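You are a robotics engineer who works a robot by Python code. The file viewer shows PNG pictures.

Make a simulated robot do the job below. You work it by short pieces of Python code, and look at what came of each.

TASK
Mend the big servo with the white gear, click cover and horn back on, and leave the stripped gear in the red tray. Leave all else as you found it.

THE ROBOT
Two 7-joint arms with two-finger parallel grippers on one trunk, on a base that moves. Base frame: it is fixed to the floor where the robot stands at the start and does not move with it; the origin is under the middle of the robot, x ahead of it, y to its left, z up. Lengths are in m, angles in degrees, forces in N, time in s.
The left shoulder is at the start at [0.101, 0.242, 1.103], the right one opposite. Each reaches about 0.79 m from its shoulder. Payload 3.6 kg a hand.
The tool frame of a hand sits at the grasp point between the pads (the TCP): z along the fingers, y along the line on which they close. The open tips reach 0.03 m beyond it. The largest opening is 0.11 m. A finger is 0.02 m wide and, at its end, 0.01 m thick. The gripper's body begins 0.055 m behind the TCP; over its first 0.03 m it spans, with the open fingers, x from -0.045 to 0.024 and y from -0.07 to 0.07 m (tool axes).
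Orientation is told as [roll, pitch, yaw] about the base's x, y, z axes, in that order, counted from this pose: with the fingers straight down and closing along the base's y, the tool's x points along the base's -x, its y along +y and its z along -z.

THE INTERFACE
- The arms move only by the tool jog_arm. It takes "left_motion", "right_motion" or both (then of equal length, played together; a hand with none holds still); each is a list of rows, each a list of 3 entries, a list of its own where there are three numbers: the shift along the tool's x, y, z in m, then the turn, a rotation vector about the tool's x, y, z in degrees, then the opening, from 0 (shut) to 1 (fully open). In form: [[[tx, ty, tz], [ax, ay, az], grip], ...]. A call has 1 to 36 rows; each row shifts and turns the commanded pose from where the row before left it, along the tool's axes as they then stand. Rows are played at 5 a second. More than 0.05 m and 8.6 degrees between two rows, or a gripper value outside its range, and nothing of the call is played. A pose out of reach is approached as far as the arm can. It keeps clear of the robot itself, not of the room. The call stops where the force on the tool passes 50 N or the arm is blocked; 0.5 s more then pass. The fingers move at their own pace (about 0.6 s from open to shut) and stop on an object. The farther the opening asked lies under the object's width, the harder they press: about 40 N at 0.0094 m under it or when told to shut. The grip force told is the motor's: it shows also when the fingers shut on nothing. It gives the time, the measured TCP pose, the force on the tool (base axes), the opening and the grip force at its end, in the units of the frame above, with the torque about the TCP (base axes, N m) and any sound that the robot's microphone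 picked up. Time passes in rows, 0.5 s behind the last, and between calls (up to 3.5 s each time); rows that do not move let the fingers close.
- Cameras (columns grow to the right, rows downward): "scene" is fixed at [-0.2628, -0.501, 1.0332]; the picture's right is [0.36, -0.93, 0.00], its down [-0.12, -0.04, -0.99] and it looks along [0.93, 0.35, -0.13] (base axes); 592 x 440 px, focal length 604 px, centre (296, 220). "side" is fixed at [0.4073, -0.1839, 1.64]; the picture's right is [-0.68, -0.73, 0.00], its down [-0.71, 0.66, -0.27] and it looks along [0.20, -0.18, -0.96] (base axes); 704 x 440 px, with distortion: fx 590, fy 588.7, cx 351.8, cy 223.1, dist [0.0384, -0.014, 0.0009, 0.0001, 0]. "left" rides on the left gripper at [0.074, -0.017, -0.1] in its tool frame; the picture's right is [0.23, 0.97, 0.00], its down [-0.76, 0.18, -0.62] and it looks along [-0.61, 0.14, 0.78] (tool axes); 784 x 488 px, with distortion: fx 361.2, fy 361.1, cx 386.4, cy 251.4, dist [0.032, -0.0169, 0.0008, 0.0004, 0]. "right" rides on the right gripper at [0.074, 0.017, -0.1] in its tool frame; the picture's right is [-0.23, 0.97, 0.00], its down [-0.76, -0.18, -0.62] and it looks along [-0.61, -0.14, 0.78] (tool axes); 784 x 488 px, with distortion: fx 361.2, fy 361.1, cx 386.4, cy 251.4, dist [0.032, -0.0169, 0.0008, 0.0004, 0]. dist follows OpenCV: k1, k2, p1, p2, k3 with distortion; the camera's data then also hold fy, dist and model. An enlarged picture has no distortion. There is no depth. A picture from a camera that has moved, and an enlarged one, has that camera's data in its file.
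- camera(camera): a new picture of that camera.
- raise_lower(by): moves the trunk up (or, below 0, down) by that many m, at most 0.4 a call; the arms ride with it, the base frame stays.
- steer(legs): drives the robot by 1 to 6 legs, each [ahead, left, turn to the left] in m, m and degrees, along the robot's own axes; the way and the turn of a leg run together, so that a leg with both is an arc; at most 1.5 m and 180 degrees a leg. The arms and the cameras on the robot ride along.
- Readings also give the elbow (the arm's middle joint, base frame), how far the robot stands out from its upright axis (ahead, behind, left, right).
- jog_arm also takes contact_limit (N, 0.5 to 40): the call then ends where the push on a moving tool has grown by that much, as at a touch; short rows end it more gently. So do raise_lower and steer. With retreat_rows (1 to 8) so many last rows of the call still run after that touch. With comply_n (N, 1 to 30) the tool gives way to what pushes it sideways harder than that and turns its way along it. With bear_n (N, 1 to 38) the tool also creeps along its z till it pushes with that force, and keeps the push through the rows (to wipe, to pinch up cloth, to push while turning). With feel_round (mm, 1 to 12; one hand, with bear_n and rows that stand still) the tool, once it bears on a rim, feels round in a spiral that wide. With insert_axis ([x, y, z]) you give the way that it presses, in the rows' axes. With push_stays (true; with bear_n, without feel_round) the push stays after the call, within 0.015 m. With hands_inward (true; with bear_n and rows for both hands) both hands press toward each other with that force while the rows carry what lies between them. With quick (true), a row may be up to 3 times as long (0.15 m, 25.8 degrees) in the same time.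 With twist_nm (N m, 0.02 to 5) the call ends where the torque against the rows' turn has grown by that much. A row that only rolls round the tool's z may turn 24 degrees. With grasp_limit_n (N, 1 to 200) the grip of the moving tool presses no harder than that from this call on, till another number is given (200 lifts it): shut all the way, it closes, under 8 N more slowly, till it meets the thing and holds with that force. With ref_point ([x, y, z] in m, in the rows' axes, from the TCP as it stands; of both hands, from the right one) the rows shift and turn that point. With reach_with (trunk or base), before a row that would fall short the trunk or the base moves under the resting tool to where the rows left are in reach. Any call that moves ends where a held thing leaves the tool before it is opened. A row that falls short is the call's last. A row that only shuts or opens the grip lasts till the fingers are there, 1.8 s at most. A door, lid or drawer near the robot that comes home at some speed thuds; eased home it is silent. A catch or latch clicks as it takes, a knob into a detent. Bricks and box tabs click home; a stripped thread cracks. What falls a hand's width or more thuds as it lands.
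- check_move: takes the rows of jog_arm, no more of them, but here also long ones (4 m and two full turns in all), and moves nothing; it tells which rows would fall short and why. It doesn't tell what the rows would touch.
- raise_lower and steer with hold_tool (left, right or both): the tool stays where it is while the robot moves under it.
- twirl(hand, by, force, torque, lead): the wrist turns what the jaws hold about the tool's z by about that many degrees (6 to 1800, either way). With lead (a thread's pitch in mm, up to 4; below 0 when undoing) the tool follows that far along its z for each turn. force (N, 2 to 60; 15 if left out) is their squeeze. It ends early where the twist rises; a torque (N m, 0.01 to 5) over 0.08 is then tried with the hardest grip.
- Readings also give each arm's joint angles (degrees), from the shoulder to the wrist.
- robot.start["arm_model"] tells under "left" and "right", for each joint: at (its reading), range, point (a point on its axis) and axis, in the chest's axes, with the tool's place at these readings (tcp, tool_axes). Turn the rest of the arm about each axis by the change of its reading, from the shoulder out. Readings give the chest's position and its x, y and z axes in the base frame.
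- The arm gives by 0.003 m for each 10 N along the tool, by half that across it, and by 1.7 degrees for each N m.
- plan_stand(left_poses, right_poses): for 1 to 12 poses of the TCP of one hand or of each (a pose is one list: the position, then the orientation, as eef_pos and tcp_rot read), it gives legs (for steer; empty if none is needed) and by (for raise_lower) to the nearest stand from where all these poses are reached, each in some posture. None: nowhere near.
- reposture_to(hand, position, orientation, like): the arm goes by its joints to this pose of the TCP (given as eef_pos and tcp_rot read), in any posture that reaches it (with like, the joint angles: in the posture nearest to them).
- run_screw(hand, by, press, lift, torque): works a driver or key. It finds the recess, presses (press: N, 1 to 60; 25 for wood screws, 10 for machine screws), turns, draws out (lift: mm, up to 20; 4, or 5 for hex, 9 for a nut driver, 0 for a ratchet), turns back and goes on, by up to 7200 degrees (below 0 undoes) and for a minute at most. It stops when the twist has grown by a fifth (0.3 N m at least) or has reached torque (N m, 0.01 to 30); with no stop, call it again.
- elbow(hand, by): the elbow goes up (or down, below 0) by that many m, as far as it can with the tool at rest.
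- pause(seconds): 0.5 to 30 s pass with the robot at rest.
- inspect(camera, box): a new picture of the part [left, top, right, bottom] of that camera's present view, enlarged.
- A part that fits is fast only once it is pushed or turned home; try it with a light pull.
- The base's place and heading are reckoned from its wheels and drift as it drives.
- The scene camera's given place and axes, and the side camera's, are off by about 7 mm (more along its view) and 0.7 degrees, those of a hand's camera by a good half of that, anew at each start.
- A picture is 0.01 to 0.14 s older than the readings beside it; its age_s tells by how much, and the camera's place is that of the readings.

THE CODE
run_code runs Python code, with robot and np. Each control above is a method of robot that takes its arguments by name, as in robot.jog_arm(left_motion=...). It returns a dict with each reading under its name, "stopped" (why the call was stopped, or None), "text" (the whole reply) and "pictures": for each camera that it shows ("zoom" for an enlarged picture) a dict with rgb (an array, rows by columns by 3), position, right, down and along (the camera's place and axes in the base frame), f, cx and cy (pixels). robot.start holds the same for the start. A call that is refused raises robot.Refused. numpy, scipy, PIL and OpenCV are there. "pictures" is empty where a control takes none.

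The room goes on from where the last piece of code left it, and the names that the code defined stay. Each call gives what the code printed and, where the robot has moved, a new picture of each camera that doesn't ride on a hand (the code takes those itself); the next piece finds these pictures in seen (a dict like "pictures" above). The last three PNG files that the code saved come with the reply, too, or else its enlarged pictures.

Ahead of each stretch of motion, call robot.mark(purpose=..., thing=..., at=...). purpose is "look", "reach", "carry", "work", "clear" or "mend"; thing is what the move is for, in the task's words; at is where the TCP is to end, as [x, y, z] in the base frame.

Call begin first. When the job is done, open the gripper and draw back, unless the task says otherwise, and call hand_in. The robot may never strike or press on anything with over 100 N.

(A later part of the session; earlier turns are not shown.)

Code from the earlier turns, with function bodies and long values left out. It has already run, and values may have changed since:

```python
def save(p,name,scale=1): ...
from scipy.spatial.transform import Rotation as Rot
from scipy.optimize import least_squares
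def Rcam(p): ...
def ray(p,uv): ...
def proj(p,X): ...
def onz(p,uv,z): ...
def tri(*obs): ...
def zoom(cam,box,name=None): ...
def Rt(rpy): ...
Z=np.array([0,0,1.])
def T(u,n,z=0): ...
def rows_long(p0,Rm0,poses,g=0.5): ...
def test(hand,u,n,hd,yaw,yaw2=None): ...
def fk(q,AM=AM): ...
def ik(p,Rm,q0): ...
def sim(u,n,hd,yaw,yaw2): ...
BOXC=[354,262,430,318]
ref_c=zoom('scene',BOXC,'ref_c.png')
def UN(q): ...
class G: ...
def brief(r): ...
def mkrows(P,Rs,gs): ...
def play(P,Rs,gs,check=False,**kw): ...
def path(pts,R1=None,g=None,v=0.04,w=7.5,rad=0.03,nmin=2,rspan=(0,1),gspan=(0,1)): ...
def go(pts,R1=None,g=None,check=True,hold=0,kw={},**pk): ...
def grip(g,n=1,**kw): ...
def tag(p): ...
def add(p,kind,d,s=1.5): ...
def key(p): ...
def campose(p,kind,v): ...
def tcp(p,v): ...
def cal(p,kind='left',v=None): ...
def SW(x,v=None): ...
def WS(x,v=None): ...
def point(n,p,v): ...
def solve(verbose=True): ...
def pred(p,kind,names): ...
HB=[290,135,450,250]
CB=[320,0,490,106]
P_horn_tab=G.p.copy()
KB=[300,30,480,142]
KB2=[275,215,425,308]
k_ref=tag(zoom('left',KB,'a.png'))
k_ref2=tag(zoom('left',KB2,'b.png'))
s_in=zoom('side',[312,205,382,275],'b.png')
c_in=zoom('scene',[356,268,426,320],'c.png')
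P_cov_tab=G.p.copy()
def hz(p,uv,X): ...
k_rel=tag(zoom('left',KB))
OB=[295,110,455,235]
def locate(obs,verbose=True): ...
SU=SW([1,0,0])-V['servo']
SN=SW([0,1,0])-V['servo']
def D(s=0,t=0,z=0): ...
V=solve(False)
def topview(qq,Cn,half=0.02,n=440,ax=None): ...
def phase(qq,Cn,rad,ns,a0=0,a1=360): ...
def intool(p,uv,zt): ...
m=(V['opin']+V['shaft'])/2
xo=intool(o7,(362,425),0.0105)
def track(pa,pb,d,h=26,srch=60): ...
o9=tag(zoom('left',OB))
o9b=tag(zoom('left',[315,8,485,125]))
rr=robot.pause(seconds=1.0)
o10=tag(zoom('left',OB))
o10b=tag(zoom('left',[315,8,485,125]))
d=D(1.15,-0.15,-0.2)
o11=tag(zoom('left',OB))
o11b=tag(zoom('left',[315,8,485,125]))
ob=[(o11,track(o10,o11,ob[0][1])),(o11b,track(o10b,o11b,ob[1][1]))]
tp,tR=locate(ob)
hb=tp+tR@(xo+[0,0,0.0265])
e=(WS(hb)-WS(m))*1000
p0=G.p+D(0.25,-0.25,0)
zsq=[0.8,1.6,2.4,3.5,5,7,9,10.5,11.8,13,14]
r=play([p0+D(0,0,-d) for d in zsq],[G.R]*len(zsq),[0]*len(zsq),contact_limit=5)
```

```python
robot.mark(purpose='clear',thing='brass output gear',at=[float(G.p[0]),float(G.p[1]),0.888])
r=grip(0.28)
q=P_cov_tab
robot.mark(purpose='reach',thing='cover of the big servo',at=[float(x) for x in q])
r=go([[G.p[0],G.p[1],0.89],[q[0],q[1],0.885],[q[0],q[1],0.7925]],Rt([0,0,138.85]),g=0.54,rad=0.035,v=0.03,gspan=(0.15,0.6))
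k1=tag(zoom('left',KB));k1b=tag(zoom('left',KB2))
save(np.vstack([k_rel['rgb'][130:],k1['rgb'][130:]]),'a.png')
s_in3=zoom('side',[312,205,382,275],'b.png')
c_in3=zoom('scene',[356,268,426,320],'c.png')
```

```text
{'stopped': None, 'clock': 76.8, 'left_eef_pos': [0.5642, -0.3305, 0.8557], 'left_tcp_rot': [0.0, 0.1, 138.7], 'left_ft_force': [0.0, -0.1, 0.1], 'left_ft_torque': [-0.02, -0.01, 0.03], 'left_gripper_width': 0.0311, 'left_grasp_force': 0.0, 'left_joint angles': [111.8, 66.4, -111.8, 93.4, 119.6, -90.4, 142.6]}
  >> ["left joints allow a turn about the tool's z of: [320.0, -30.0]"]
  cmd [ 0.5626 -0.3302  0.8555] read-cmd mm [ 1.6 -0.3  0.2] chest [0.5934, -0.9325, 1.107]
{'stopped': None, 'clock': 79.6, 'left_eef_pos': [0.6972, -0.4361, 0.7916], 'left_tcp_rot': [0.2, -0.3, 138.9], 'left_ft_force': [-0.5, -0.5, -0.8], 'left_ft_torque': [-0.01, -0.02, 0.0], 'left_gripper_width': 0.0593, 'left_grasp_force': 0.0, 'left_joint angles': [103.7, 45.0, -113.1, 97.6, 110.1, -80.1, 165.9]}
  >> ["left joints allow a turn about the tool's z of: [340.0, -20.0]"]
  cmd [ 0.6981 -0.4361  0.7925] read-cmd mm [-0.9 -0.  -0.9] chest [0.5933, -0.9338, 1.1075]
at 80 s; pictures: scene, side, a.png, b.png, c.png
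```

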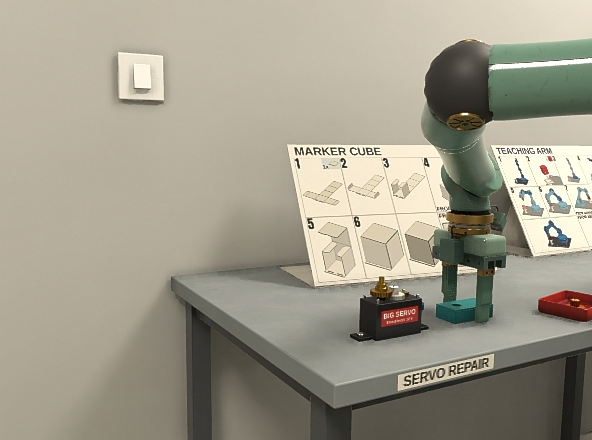

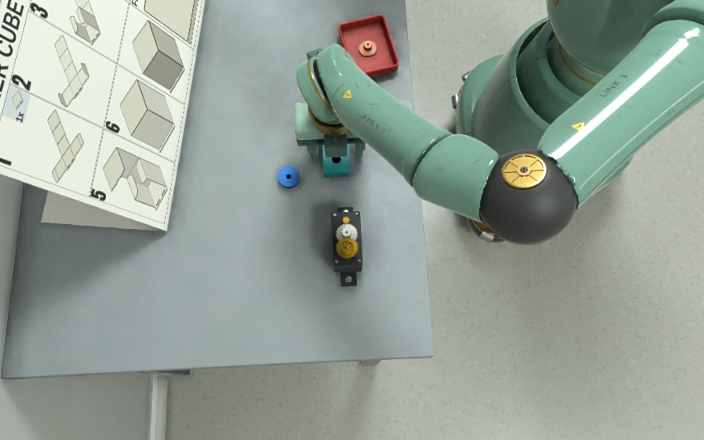

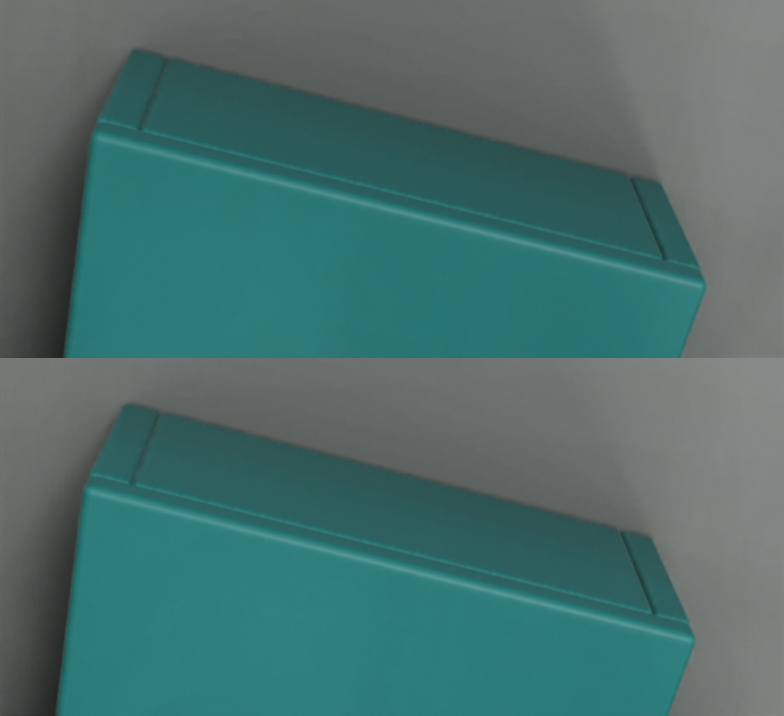

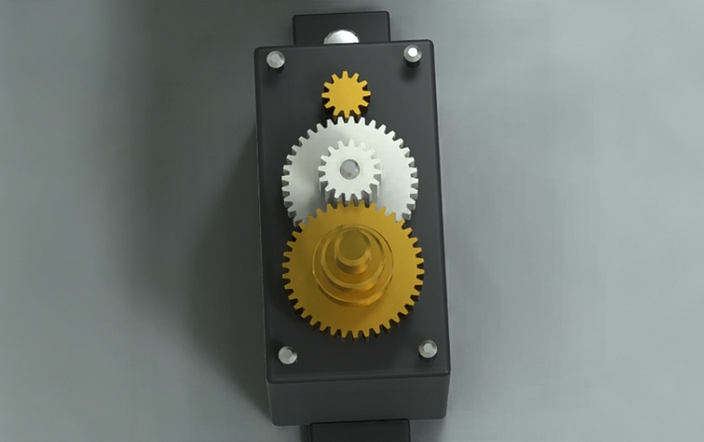

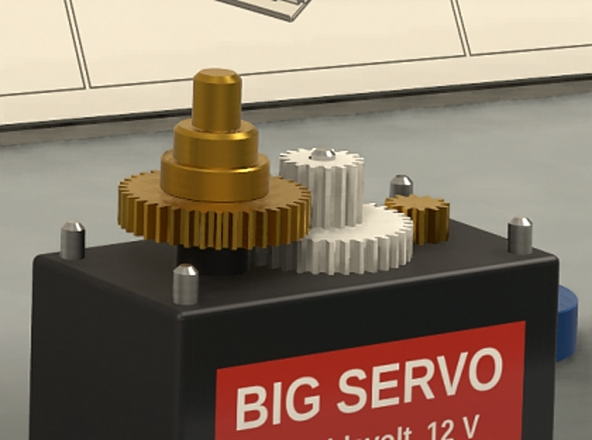

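```python
r=grip(0.0,grasp_limit_n=45)
assert 0.039<r['left_gripper_width']<0.043
c=SW([0,0,0])
robot.mark(purpose='carry',thing='cover: back onto the servo',at=[float(c[0]),float(c[1]),0.844])
r=go([[G.p[0],G.p[1],0.897],[c[0],c[1],0.897],[c[0],c[1],0.860]],Rt([0,0,138.85]),rad=0.035,v=0.03)
k2=tag(zoom('left',KB,'a.png'));k2b=tag(zoom('left',KB2,'b.png'));k2c=tag(zoom('scene',BOXC,'c.png'))
```

```text
{'stopped': None, 'clock': 80.2, 'left_eef_pos': [0.6968, -0.4367, 0.7924], 'left_tcp_rot': [0.3, -0.3, 139.0], 'left_ft_force': [0.0, -0.5, 0.3], 'left_ft_torque': [0.02, 0.0, 0.0], 'left_gripper_width': 0.0413, 'left_grasp_force': 40.6, 'left_joint angles': [103.7, 44.9, -113.0, 97.5, 110.3, -80.2, 165.9]}
  >> ["left joints allow a turn about the tool's z of: [340.0, -20.0]"]
  cmd [ 0.6981 -0.4361  0.7925] read-cmd mm [-1.3 -0.6 -0.1] chest [0.5932, -0.9338, 1.1075]
{'stopped': None, 'clock': 83.0, 'left_eef_pos': [0.5747, -0.3419, 0.8597], 'left_tcp_rot': [0.1, -0.2, 138.9], 'left_ft_force': [0.1, 0.7, 0.0], 'left_ft_torque': [0.01, 0.01, 0.0], 'left_gripper_width': 0.0413, 'left_grasp_force': 39.6, 'left_joint angles': [111.3, 65.7, -110.5, 95.6, 119.3, -91.7, 146.4]}
  >> ["left joints allow a turn about the tool's z of: [320.0, -30.0]"]
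  cmd [ 0.5752 -0.342   0.86  ] read-cmd mm [-0.5  0.1 -0.3] chest [0.5932, -0.9338, 1.1075]
at 83 s; pictures: scene, side, a.png, b.png, c.png
```

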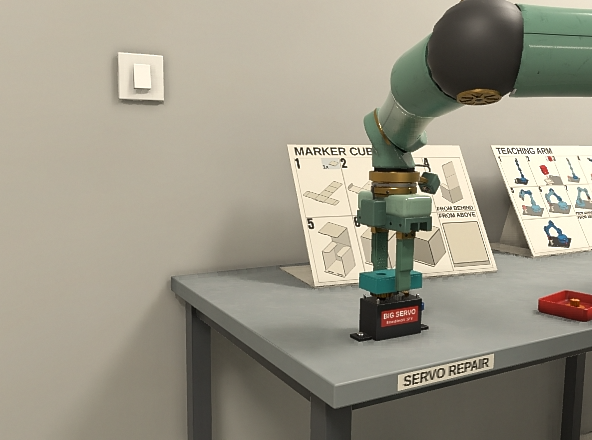

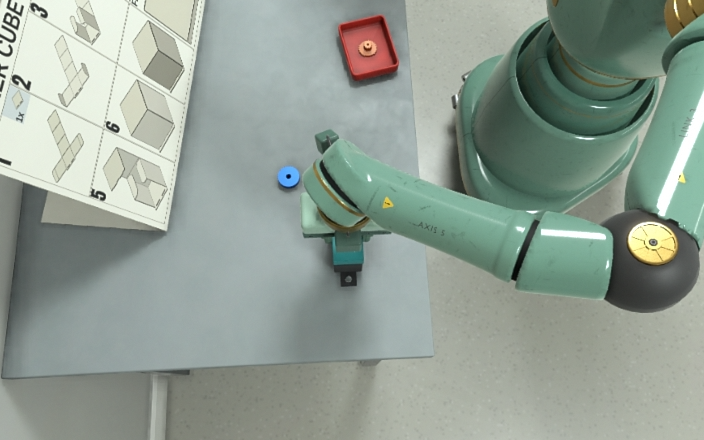

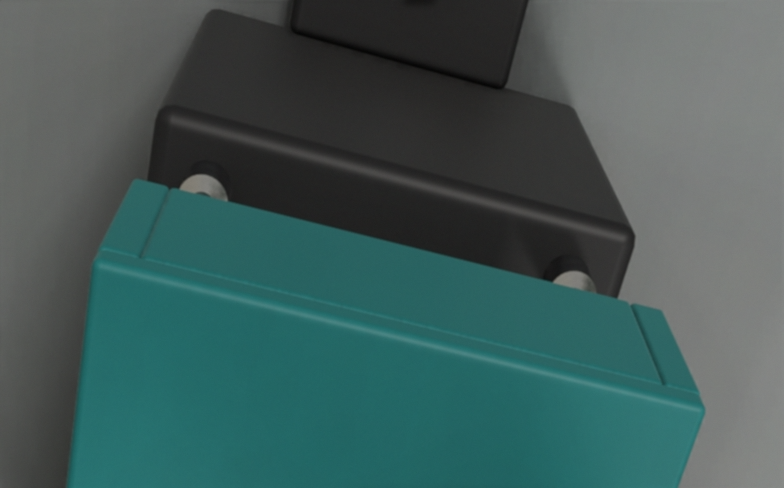

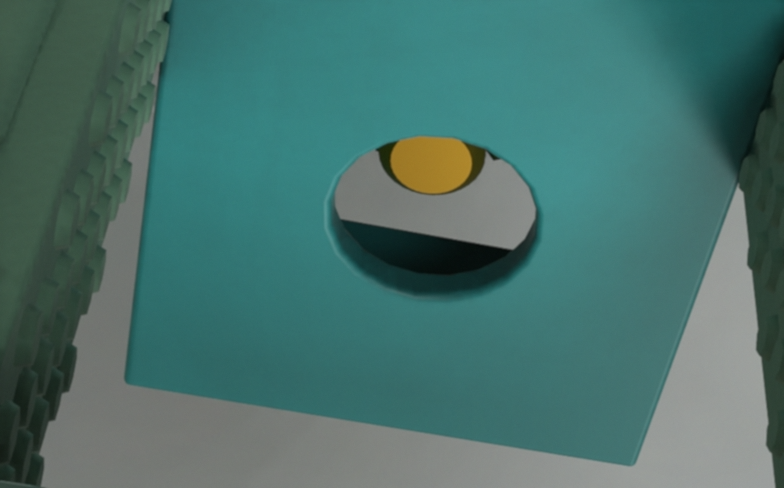

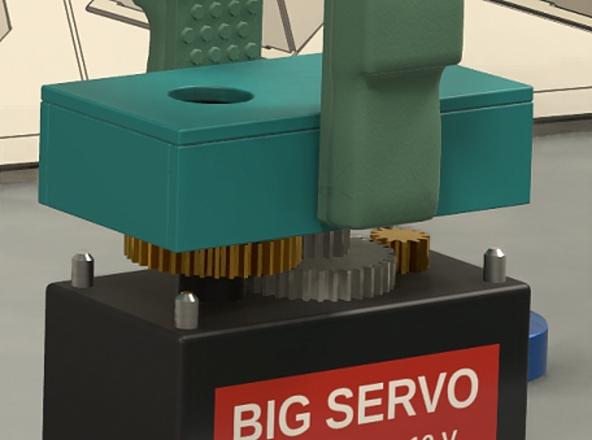

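```python
V['shaft2']=tri((cal(s_in3,'side'),(353,246)),(cal(c_in3,'scene'),(216.5,72)))[0]-tri((cal(s_in,'side'),(354,246)),(cal(c_in,'scene'),(218,73)))[0]+V['shaft']
print(WS(V['shaft2'])*1000)
ob=[(k2,dict(D0=(212,8),C0=(572,107))),(k2b,dict(shaft2=(431,162)))]
tp,tR=locate(ob)
def coverfit(obs):
    def f(x):
        out=[]
        for qq,d in obs:
            for n,uv in d.items():
                X=point(n,None,V);X=V['servo']+Rot.from_rotvec((x[3]*SU+x[4]*SN+x[5]*Z),degrees=True).apply(X-V['servo'])+D(*x[:3])
                out.append(proj(qq,X)-uv)
        return np.concatenate(out)
    s=least_squares(f,np.zeros(6));print('cover s,t,z mm / rot deg',s.x.round(2),np.abs(s.fun).max().round(1));return s.x
x0=coverfit([(cal(k_ref),dict(Dt=(100,247),Ct=(713,400),Db=(141,168),Cb=(666,301))),(cal(k_ref2),dict(Bt=(122,376),At=(635,461))),(cal(ref_c,'scene'),dict(At=(183,214),Bt=(47,163),Ct=(537,167),Ab=(179,335),Bb=(44,281),Cb=(533,281)))])
x1=coverfit([(cal(k2),dict(Dt=(94,260),Ct=(706,408),Db=(135,179),Cb=(661,310))),(cal(k2b),dict(Bt=(124,383),At=(635,467))),(cal(k2c,'scene'),dict(At=(180,131),Bt=(41,85),Ct=(533,87),Ab=(175,252),Bb=(38,203),Cb=(530,202)))])
print(x1-x0)
```

```text
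[-17.3492   0.0553  11.2039]
tcp [ 0.5735 -0.3416  0.8594] servo mm [-1.59 -0.79 25.65] tcp-cmd [-1.72  0.45 -0.62] rot [0.09 0.03 0.08] tip(servo mm) [-1.64 -0.77 -4.35] res 1.2
cover s,t,z mm / rot deg [-0.    0.01 -0.02 -0.09  0.11 -0.  ] 1.6
cover s,t,z mm / rot deg [-1.96 -0.66 15.17 -0.27  0.18  0.36] 1.6
[-1.9604 -0.6772 15.1885 -0.1847  0.0744  0.3626]
at 83 s; pictures: none, as the robot has not moved
```

```python
d=D(1.55,0.5,0);R1=Rot.from_rotvec(0.15*SU-0.3*Z,degrees=True).as_matrix()@G.R
r=play([G.p+d*f+D(0,0,-z) for f,z in ((0.4,1.5),(0.8,4),(1,6.5),(1,7.8))],[R1]*4,[0]*4)
k3=tag(zoom('left',KB,'a.png'));k3b=tag(zoom('left',KB2,'b.png'));k3c=tag(zoom('scene',BOXC,'c.png'))
ob=[(k3,track(k2,k3,dict(C0=(572,107)))),(k3,track(k_ref,k3,dict(D0=(203,49))))]
dc=track(k2c,k3c,dict(At=(180,131),Bt=(41,85),Ct=(533,87)),h=14)
```

```text
{'stopped': None, 'clock': 84.1, 'left_eef_pos': [0.577, -0.3415, 0.8531], 'left_tcp_rot': [0.2, -0.1, 138.4], 'left_ft_force': [-0.5, 0.2, -0.3], 'left_ft_torque': [0.01, 0.01, -0.04], 'left_gripper_width': 0.0413, 'left_grasp_force': 39.6, 'left_joint angles': [110.2, 65.0, -110.5, 95.2, 118.5, -90.6, 145.7]}
  >> ["left joints allow a turn about the tool's z of: [320.0, -30.0]"]
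  cmd [ 0.5767 -0.3427  0.8522] read-cmd mm [0.3 1.2 0.9] chest [0.5931, -0.9338, 1.1075]
{'C0': (579.0, 149.7)}
{'D0': (210.7, 53.1)}
{'At': (185.0, 165.6), 'Bt': (48.1, 118.1), 'Ct': (503.1, 110.1)}
at 84 s; pictures: scene, side, a.png, b.png, c.png
```

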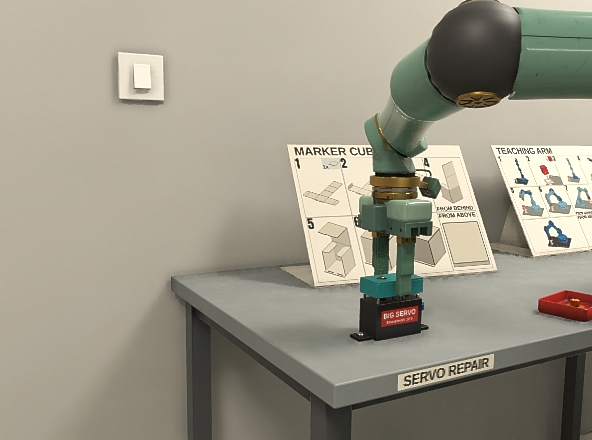

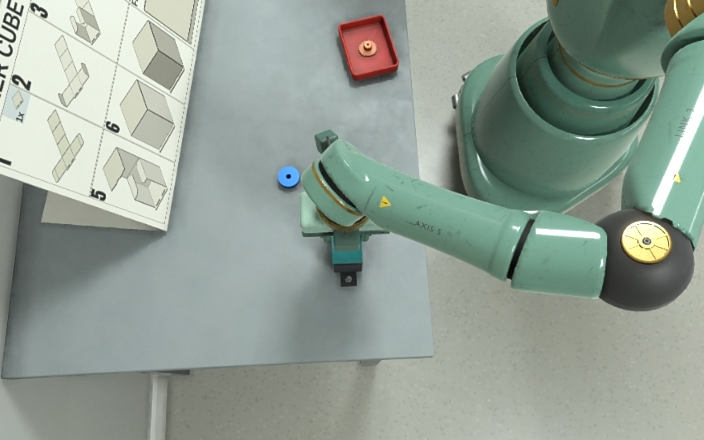

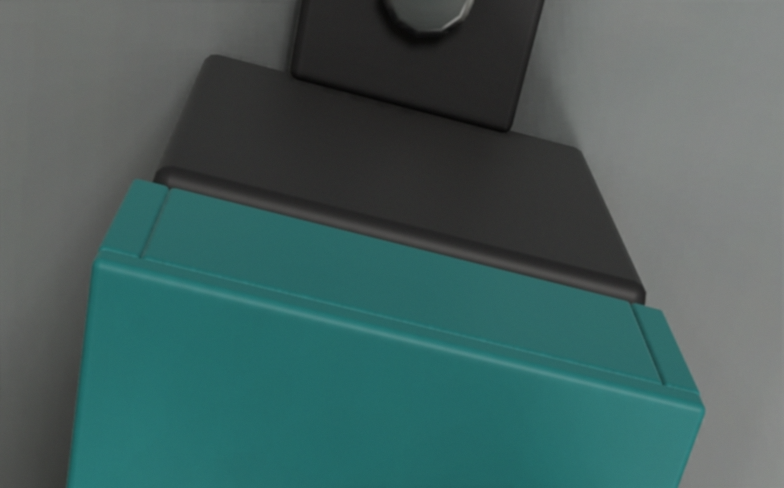

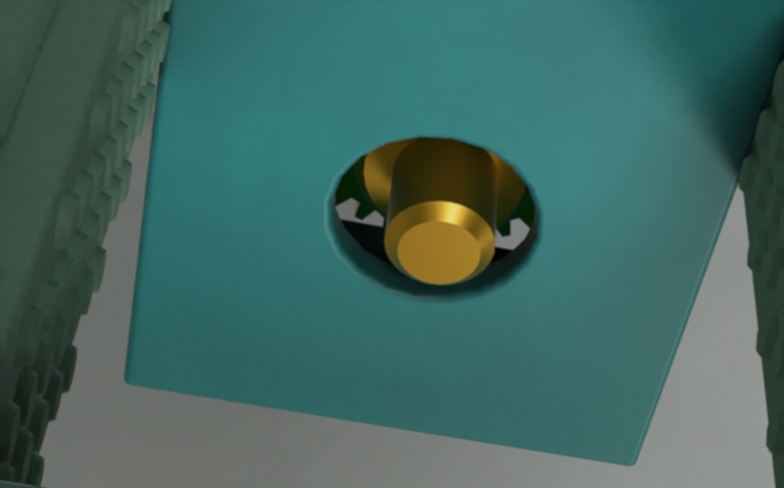

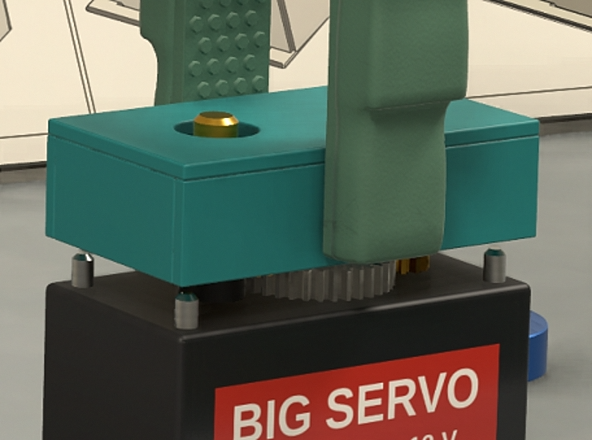

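```python
tp,tR=locate([(k3,dict(D0=(210,53),C0=(581,150))),(k3b,dict(shaft2=(439,252.5)))])
x1=coverfit([(cal(k3),dict(Dt=(94,260),Ct=(706,408),Db=(135,179),Cb=(661,310))),(cal(k3b),dict(Bt=(124,383),At=(635,467))),(cal(k3c,'scene'),dict(At=(185,166),Bt=(48,119),Ct=(539,120),Ab=(180,287),Bb=(45,236),Cb=(536,235)))])
print(x1-x0)
```

```text
tcp [ 0.5763 -0.3423  0.8524] servo mm [ 1.02  0.55 18.72] tcp-cmd [-0.36  0.39  0.25] rot [-0.1   0.05 -0.04] tip(servo mm) [  1.04   0.57 -11.28] res 0.7
cover s,t,z mm / rot deg [ 0.71  0.69  8.34 -0.28  0.03 -0.06] 1.7
[ 0.7103  0.6789  8.3521 -0.1921 -0.0752 -0.0596]
at 84 s; pictures: none, as the robot has not moved
```

```python
robot.mark(purpose='work',thing='cover: click it home',at=[float(G.p[0]),float(G.p[1]),0.8435])
d=D(-0.4,-0.4,0);p0=G.p+d
zsq=[0.6,1.4,2.2,3,4,5,6,7,8,9,10]
r=play([G.p+d*min(1,(i+1)/2)+D(0,0,-z) for i,z in enumerate(zsq)],[G.R]*len(zsq),[0]*len(zsq),contact_limit=7)
if r['stopped']: G.p=np.r_[p0[:2],r['left_eef_pos'][2]]
k4=tag(zoom('left',KB,'a.png'));k4b=tag(zoom('left',KB2,'b.png'));k4c=tag(zoom('scene',BOXC,'c.png'))
```

```text
{'stopped': "stopped in row 11 (left hand): the force on the tool changed by as much as was asked; the commanded pose now lies on the row's line, as far along as the tool got", 'clock': 87.0, 'left_eef_pos': [0.5757, -0.3434, 0.8443], 'left_tcp_rot': [-0.1, -0.1, 138.4], 'left_ft_force': [-5.0, -1.0, 0.6], 'left_ft_torque': [0.13, -0.31, 0.03], 'left_gripper_width': 0.0413, 'left_grasp_force': 40.4, 'left_joint angles': [109.1, 65.2, -110.4, 95.3, 117.2, -89.1, 145.3]}
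  >> ["left joints allow a turn about the tool's z of: [320.0, -30.0]", 'heard: snap', "stopped in row 11 (left hand): the force on the tool changed by as much as was asked; the commanded pose now lies on the row's line, as far along as the tool got"]
  cmd [ 0.5761 -0.3427  0.8422] read-cmd mm [-0.4 -0.7  2.1] chest [0.5928, -0.9336, 1.1074]
at 87 s; pictures: scene, side, a.png, b.png, c.png
```

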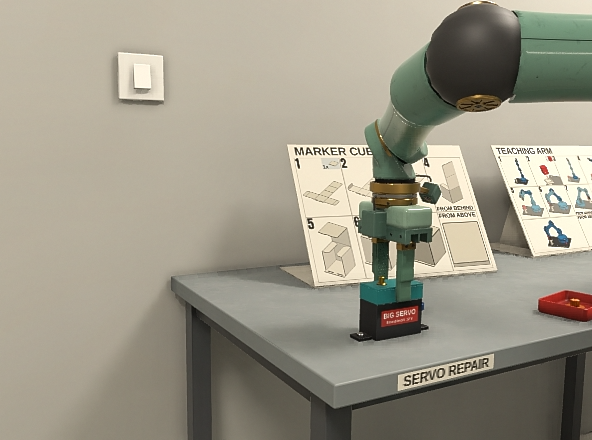

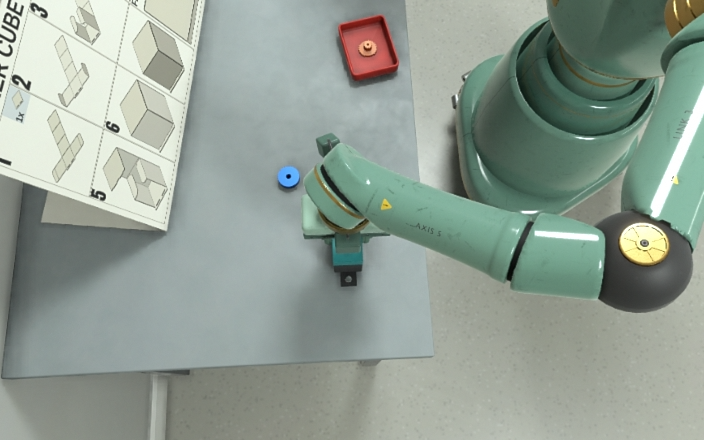

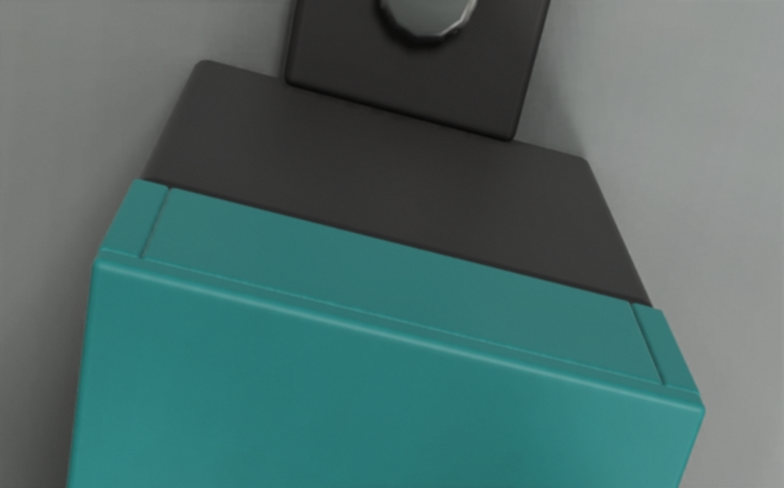

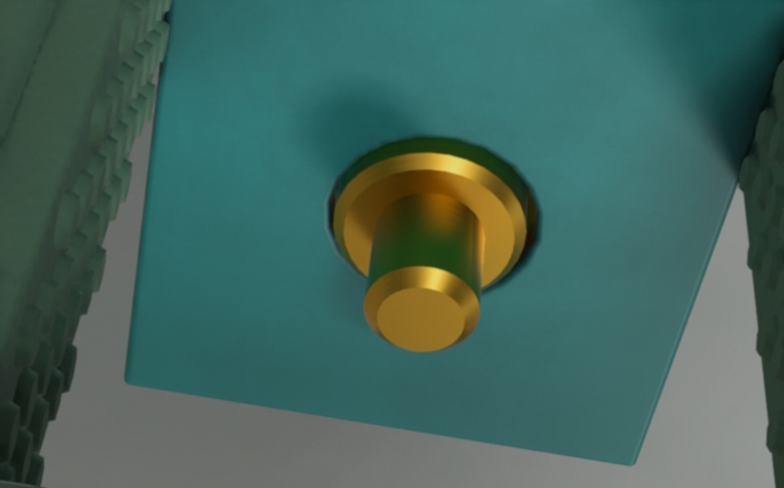

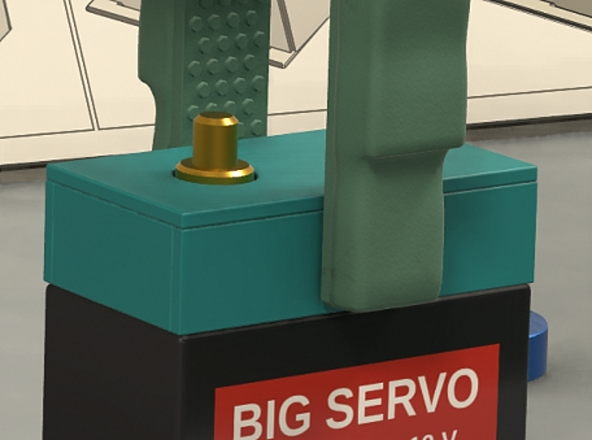

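```python
robot.mark(purpose='work',thing='cover: light pull to check that it holds',at=[float(G.p[0]),float(G.p[1]),float(G.p[2]+0.001)])
p1=G.p+np.array([-0.0005,-0.0001,0.001])
r=play([(G.p+p1)/2,p1,p1,p1],[G.R]*4,[0]*4)
k5c=tag(zoom('scene',BOXC,'c.png'))
dc=track(ref_c,k5c,dict(Ab=(179,335),Bb=(44,281),Ct=(537,167)),h=20,srch=12)
```

```text
{'stopped': None, 'clock': 87.8, 'left_eef_pos': [0.5757, -0.3435, 0.8443], 'left_tcp_rot': [-0.1, -0.1, 138.4], 'left_ft_force': [-2.4, 2.6, -2.4], 'left_ft_torque': [0.04, -0.03, 0.02], 'left_gripper_width': 0.0413, 'left_grasp_force': 39.9, 'left_joint angles': [109.1, 65.3, -110.4, 95.4, 117.1, -89.0, 145.3]}
  >> ["left joints allow a turn about the tool's z of: [320.0, -30.0]"]
  cmd [ 0.5756 -0.3428  0.8453] read-cmd mm [ 0.1 -0.7 -1. ] chest [0.593, -0.9334, 1.1074]
{'Ab': (178.2, 335.0), 'Bb': (43.8, 281.0), 'Ct': (536.9, 167.0)}
at 88 s; pictures: scene, side, c.png
```

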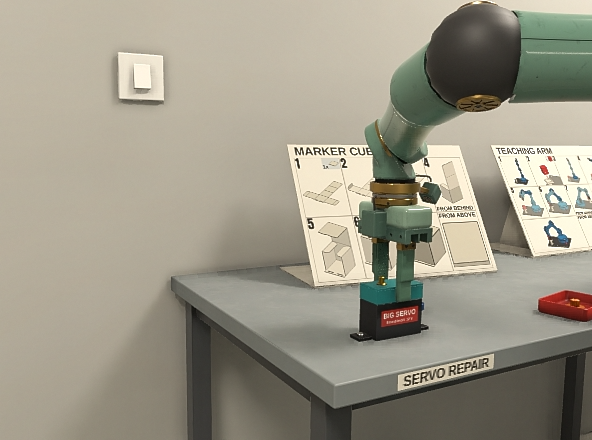

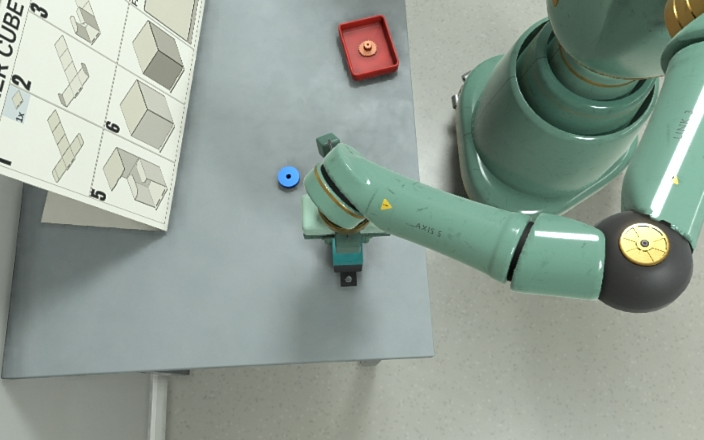

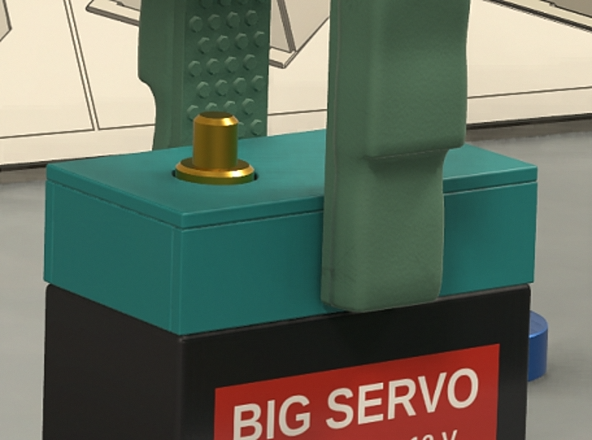

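```python
robot.mark(purpose='clear',thing='cover',at=[float(G.p[0]),float(G.p[1]),0.888])
r=grip(0.54)
q=P_horn_tab
robot.mark(purpose='reach',thing='horn',at=[float(q[0]),float(q[1]),0.7922])
r=go([[G.p[0],G.p[1],0.89],[q[0],q[1],0.885],[q[0],q[1],0.7922]],Rt([0,0,138.85]),g=0.45,rad=0.035,v=0.03,gspan=(0.3,0.7))
h1=tag(zoom('left',HB,'a.png'))
k6c=zoom('scene',BOXC,'c.png');k6s=zoom('side',[312,205,382,275],'b.png')
```

```text
{'stopped': None, 'clock': 89.1, 'left_eef_pos': [0.5758, -0.3436, 0.8461], 'left_tcp_rot': [-0.1, 0.0, 138.4], 'left_ft_force': [0.4, 0.7, -0.1], 'left_ft_torque': [-0.01, 0.0, 0.0], 'left_gripper_width': 0.0593, 'left_grasp_force': 0.1, 'left_joint angles': [109.2, 65.4, -110.3, 95.4, 117.3, -89.3, 145.3]}
  >> ["left joints allow a turn about the tool's z of: [320.0, -30.0]"]
  cmd [ 0.5756 -0.3428  0.8453] read-cmd mm [ 0.2 -0.8  0.8] chest [0.5931, -0.9338, 1.1075]
{'stopped': None, 'clock': 91.8, 'left_eef_pos': [0.7185, -0.353, 0.7931], 'left_tcp_rot': [0.1, 0.1, 138.7], 'left_ft_force': [-0.5, 0.4, 0.2], 'left_ft_torque': [-0.01, 0.0, 0.01], 'left_gripper_width': 0.0501, 'left_grasp_force': 0.0, 'left_joint angles': [99.3, 39.4, -106.9, 73.5, 117.0, -83.8, 148.1]}
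  >> ["left joints allow a turn about the tool's z of: [330.0, -40.0]"]
  cmd [ 0.7173 -0.3533  0.7922] read-cmd mm [1.2 0.3 0.9] chest [0.5932, -0.9339, 1.1075]
at 92 s; pictures: scene, side, a.png, c.png, b.png
```

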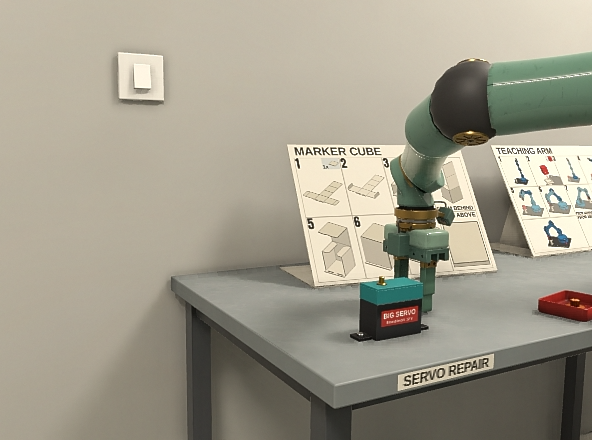

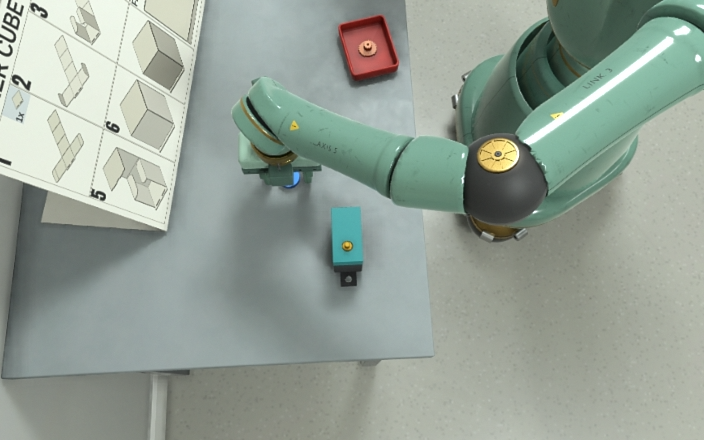

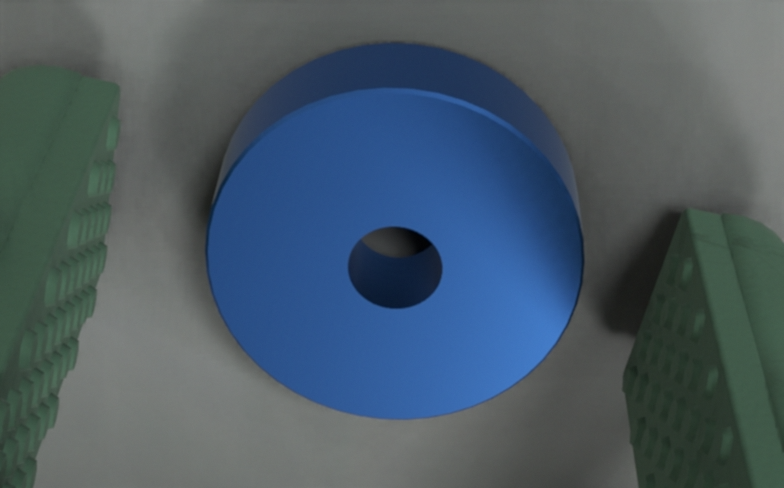

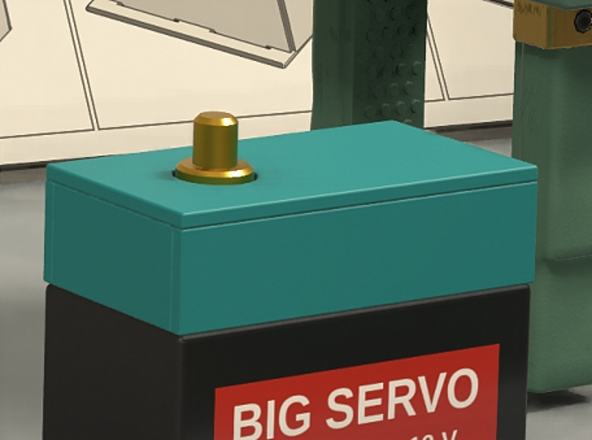

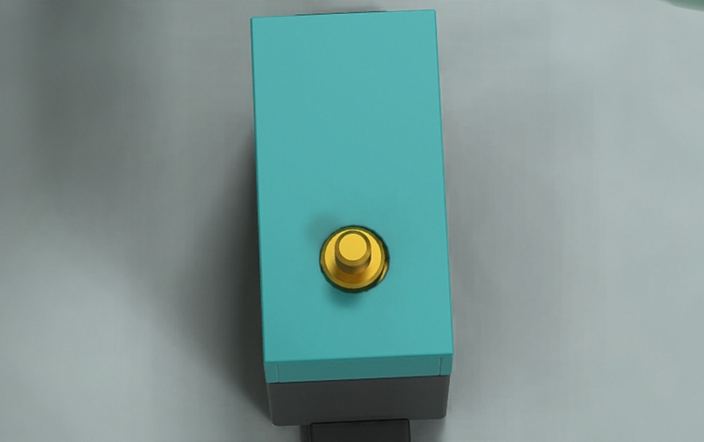

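```python
r=grip(0.0,grasp_limit_n=40)
assert 0.031<r['left_gripper_width']<0.035
m=V['shaft2'].copy()
robot.mark(purpose='carry',thing='horn: back onto the shaft',at=[float(m[0]),float(m[1]),0.8685])
r=go([[G.p[0],G.p[1],0.896],[m[0],m[1],0.896],[m[0],m[1],0.8815]],rad=0.04,v=0.03)
h2=tag(zoom('left',HB,'a.png'));h2b=tag(zoom('left',CB,'b.png'));h2c=tag(zoom('scene',[356,258,412,300],'c.png'))
```

```text
{'stopped': None, 'clock': 92.7, 'left_eef_pos': [0.7186, -0.3531, 0.7933], 'left_tcp_rot': [0.2, 0.1, 138.7], 'left_ft_force': [0.2, 0.9, 0.3], 'left_ft_torque': [-0.02, -0.03, 0.0], 'left_gripper_width': 0.0326, 'left_grasp_force': 40.5, 'left_joint angles': [99.3, 39.3, -106.9, 73.4, 117.1, -84.0, 148.1]}
  >> ["left joints allow a turn about the tool's z of: [330.0, -40.0]"]
  cmd [ 0.7173 -0.3533  0.7922] read-cmd mm [1.3 0.2 1.1] chest [0.5932, -0.9338, 1.1075]
{'stopped': None, 'clock': 95.4, 'left_eef_pos': [0.5619, -0.3299, 0.8825], 'left_tcp_rot': [0.2, 0.1, 138.7], 'left_ft_force': [-0.4, -0.2, 0.5], 'left_ft_torque': [0.0, 0.02, 0.03], 'left_gripper_width': 0.0326, 'left_grasp_force': 40.3, 'left_joint angles': [112.7, 67.3, -108.1, 93.9, 122.6, -96.7, 145.1]}
  >> ["left joints allow a turn about the tool's z of: [320.0, -30.0]"]
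  cmd [ 0.5622 -0.3306  0.8815] read-cmd mm [-0.3  0.7  1. ] chest [0.5932, -0.9338, 1.1071]
at 95 s; pictures: scene, side, a.png, b.png, c.png
```

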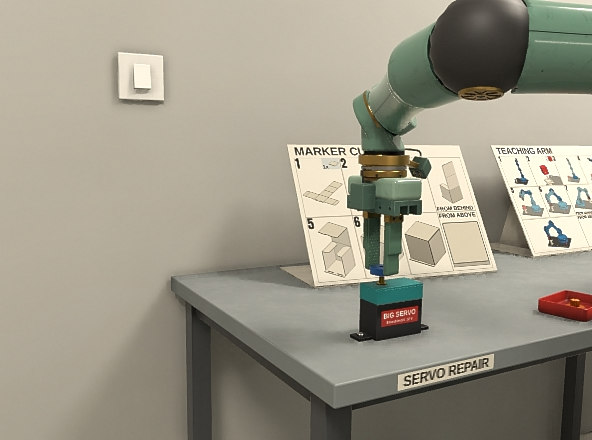

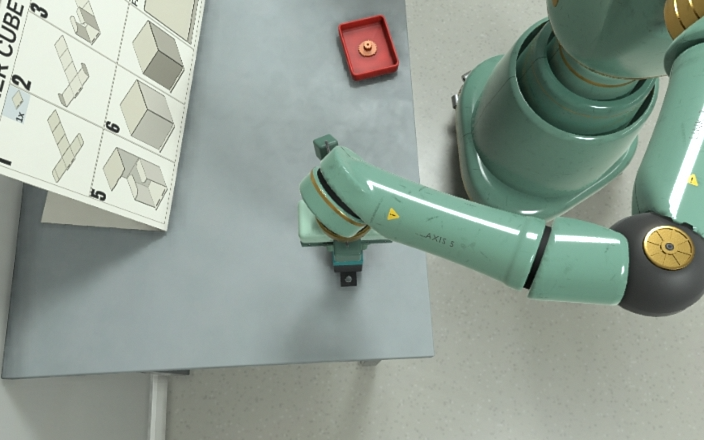

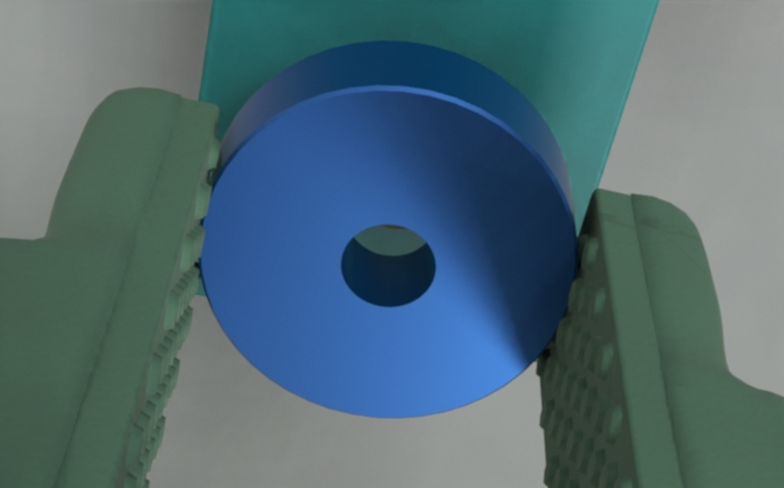

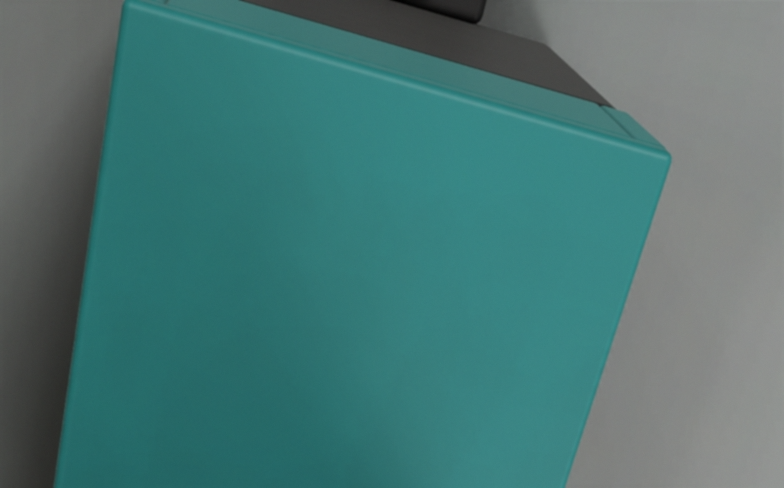

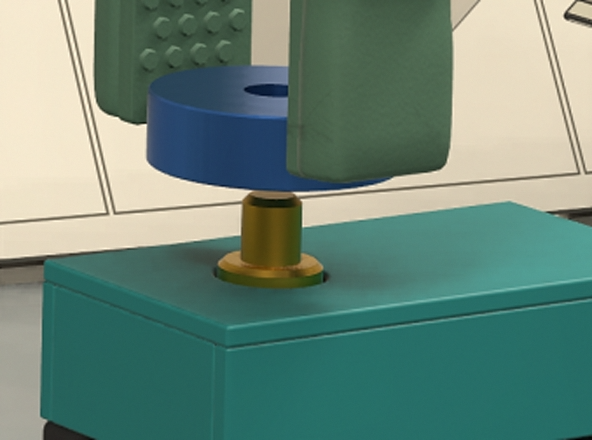

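```python
ob=[(h2b,dict(Dt=(125,2),Ct=(673,156),Cb=(626,110),C0=(547,44)))]
tp,tR=locate(ob)
m=tri((cal(k6s,'side'),(352.5,246)),(cal(h2c,'scene'),(272,197)))[0];print(WS(m)*1000)
X,er=tri((cal(h2),(388.5,266.5)),(cal(h2c,'scene'),(275.5,90)));e=(WS(X)-WS(m))*1000;print(e,er,tR.T@(X-tp))
print(hz(h2c,(146.5,125),X), hz(ref_c,(121.5,135),point('horn',None,V)),hz(ref_c,(311.5,135),point('horn',None,V)))
```

```text
tcp [ 0.5625 -0.3295  0.8821] servo mm [-17.76   1.09  48.41] tcp-cmd [0.37 1.05 0.64] rot [-0.18  0.35 -0.12] tip(servo mm) [-17.84   0.89  18.41] res 1.6
[-17.0486   0.2138  10.6522]
[ 0.3814  0.7251 14.4481] [0.0001, 0.0001] [ 0.0012 -0.      0.0233]
(np.float64(0.8534), np.float64(33.9)) (np.float64(0.8405), np.float64(34.0)) (np.float64(0.8419), np.float64(33.8))
at 95 s; pictures: none, as the robot has not moved
```

```python
robot.mark(purpose='work',thing='horn: click it home',at=[float(G.p[0]),float(G.p[1]),0.868])
d=D(-0.25,-0.45,0);p0=G.p+d
zsq=[1,2,3,4,5,6,7.5,9,10.5,12,13,14,15,16]
r=play([G.p+d*min(1,(i+1)/2)+D(0,0,-z) for i,z in enumerate(zsq)],[G.R]*len(zsq),[0]*len(zsq),contact_limit=8)
if r['stopped']: G.p=np.r_[p0[:2],r['left_eef_pos'][2]]
h3=tag(zoom('left',HB,'a.png'));h3b=tag(zoom('left',CB,'b.png'));h3c=tag(zoom('scene',BOXC,'c.png'))
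```

```text
{'stopped': "stopped in row 14 (left hand): the force on the tool changed by as much as was asked; the commanded pose now lies on the row's line, as far along as the tool got", 'clock': 99.0, 'left_eef_pos': [0.5613, -0.3307, 0.8691], 'left_tcp_rot': [0.3, 0.1, 138.7], 'left_ft_force': [-0.9, -0.1, 3.1], 'left_ft_torque': [-0.02, 0.05, -0.01], 'left_gripper_width': 0.0326, 'left_grasp_force': 40.1, 'left_joint angles': [110.9, 67.1, -108.1, 93.6, 121.0, -94.6, 144.1]}
  >> ["left joints allow a turn about the tool's z of: [320.0, -30.0]", 'heard: snap', "stopped in row 14 (left hand): the force on the tool changed by as much as was asked; the commanded pose now lies on the row's line, as far along as the tool got"]
  cmd [ 0.5617 -0.3307  0.8655] read-cmd mm [-0.4  0.   3.6] chest [0.5931, -0.934, 1.1071]
at 99 s; pictures: scene, side, a.png, b.png, c.png
```

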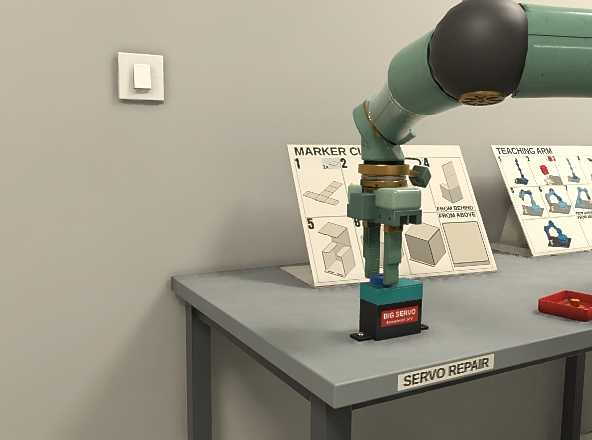

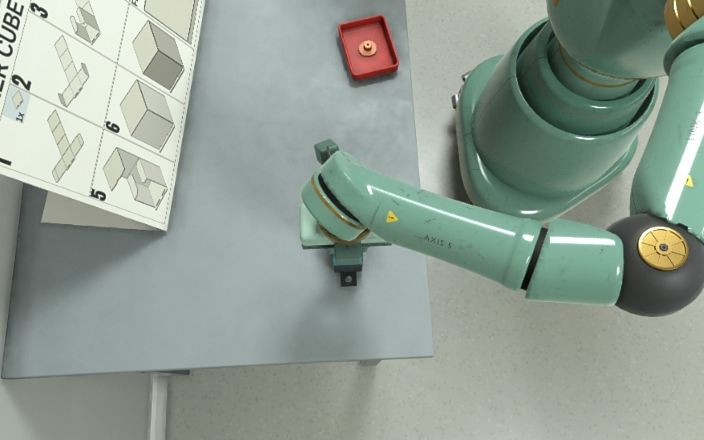

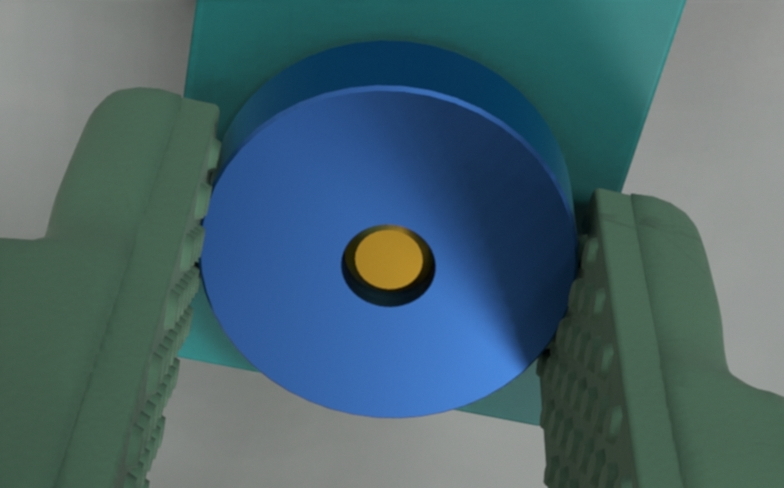

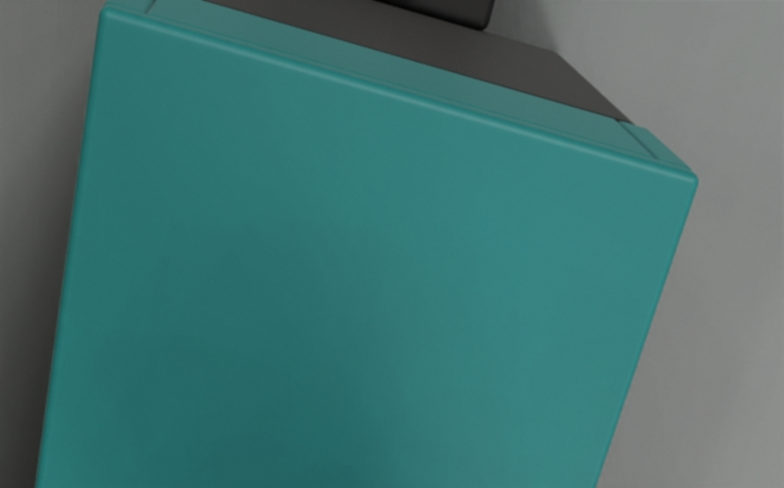

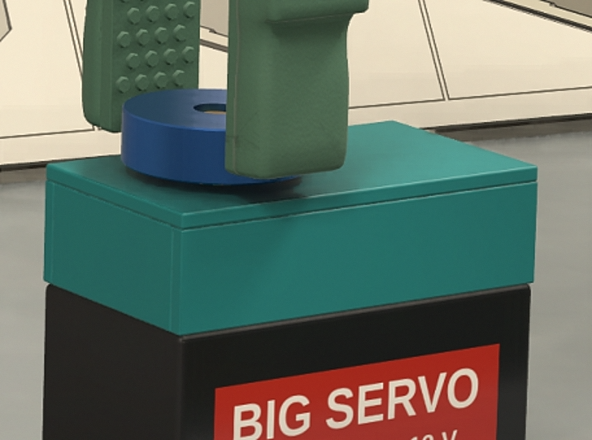

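```python
robot.mark(purpose='work',thing='horn: light pull to check that it holds',at=[float(G.p[0]),float(G.p[1]),float(G.p[2]+0.0013)])
p1=G.p+np.array([0,0,0.0013])
r=play([(G.p+p1)/2,p1,p1,p1],[G.R]*4,[0]*4)
h4=tag(zoom('left',HB,'a.png'));h4c=tag(zoom('scene',BOXC,'c.png'))
dc=track(h3c,h4c,dict(h=(150,150),Ab=(179,335)),h=34,srch=14)
dc=track(h3,h4,dict(shaft=(389,259)),h=34,srch=14)
```

```text
{'stopped': None, 'clock': 99.8, 'left_eef_pos': [0.5624, -0.3303, 0.8702], 'left_tcp_rot': [0.1, 0.0, 138.6], 'left_ft_force': [0.9, 1.9, -1.1], 'left_ft_torque': [0.07, -0.01, 0.01], 'left_gripper_width': 0.0326, 'left_grasp_force': 40.1, 'left_joint angles': [111.0, 67.4, -108.0, 94.1, 120.8, -94.7, 144.4]}
  >> ["left joints allow a turn about the tool's z of: [320.0, -30.0]"]
  cmd [ 0.5617 -0.3307  0.8704] read-cmd mm [ 0.7  0.4 -0.2] chest [0.5933, -0.9333, 1.1071]
{'h': (151.5, 147.6), 'Ab': (179.0, 335.0)}
{'shaft': (388.9, 259.0)}
at 100 s; pictures: scene, side, a.png, c.png
```

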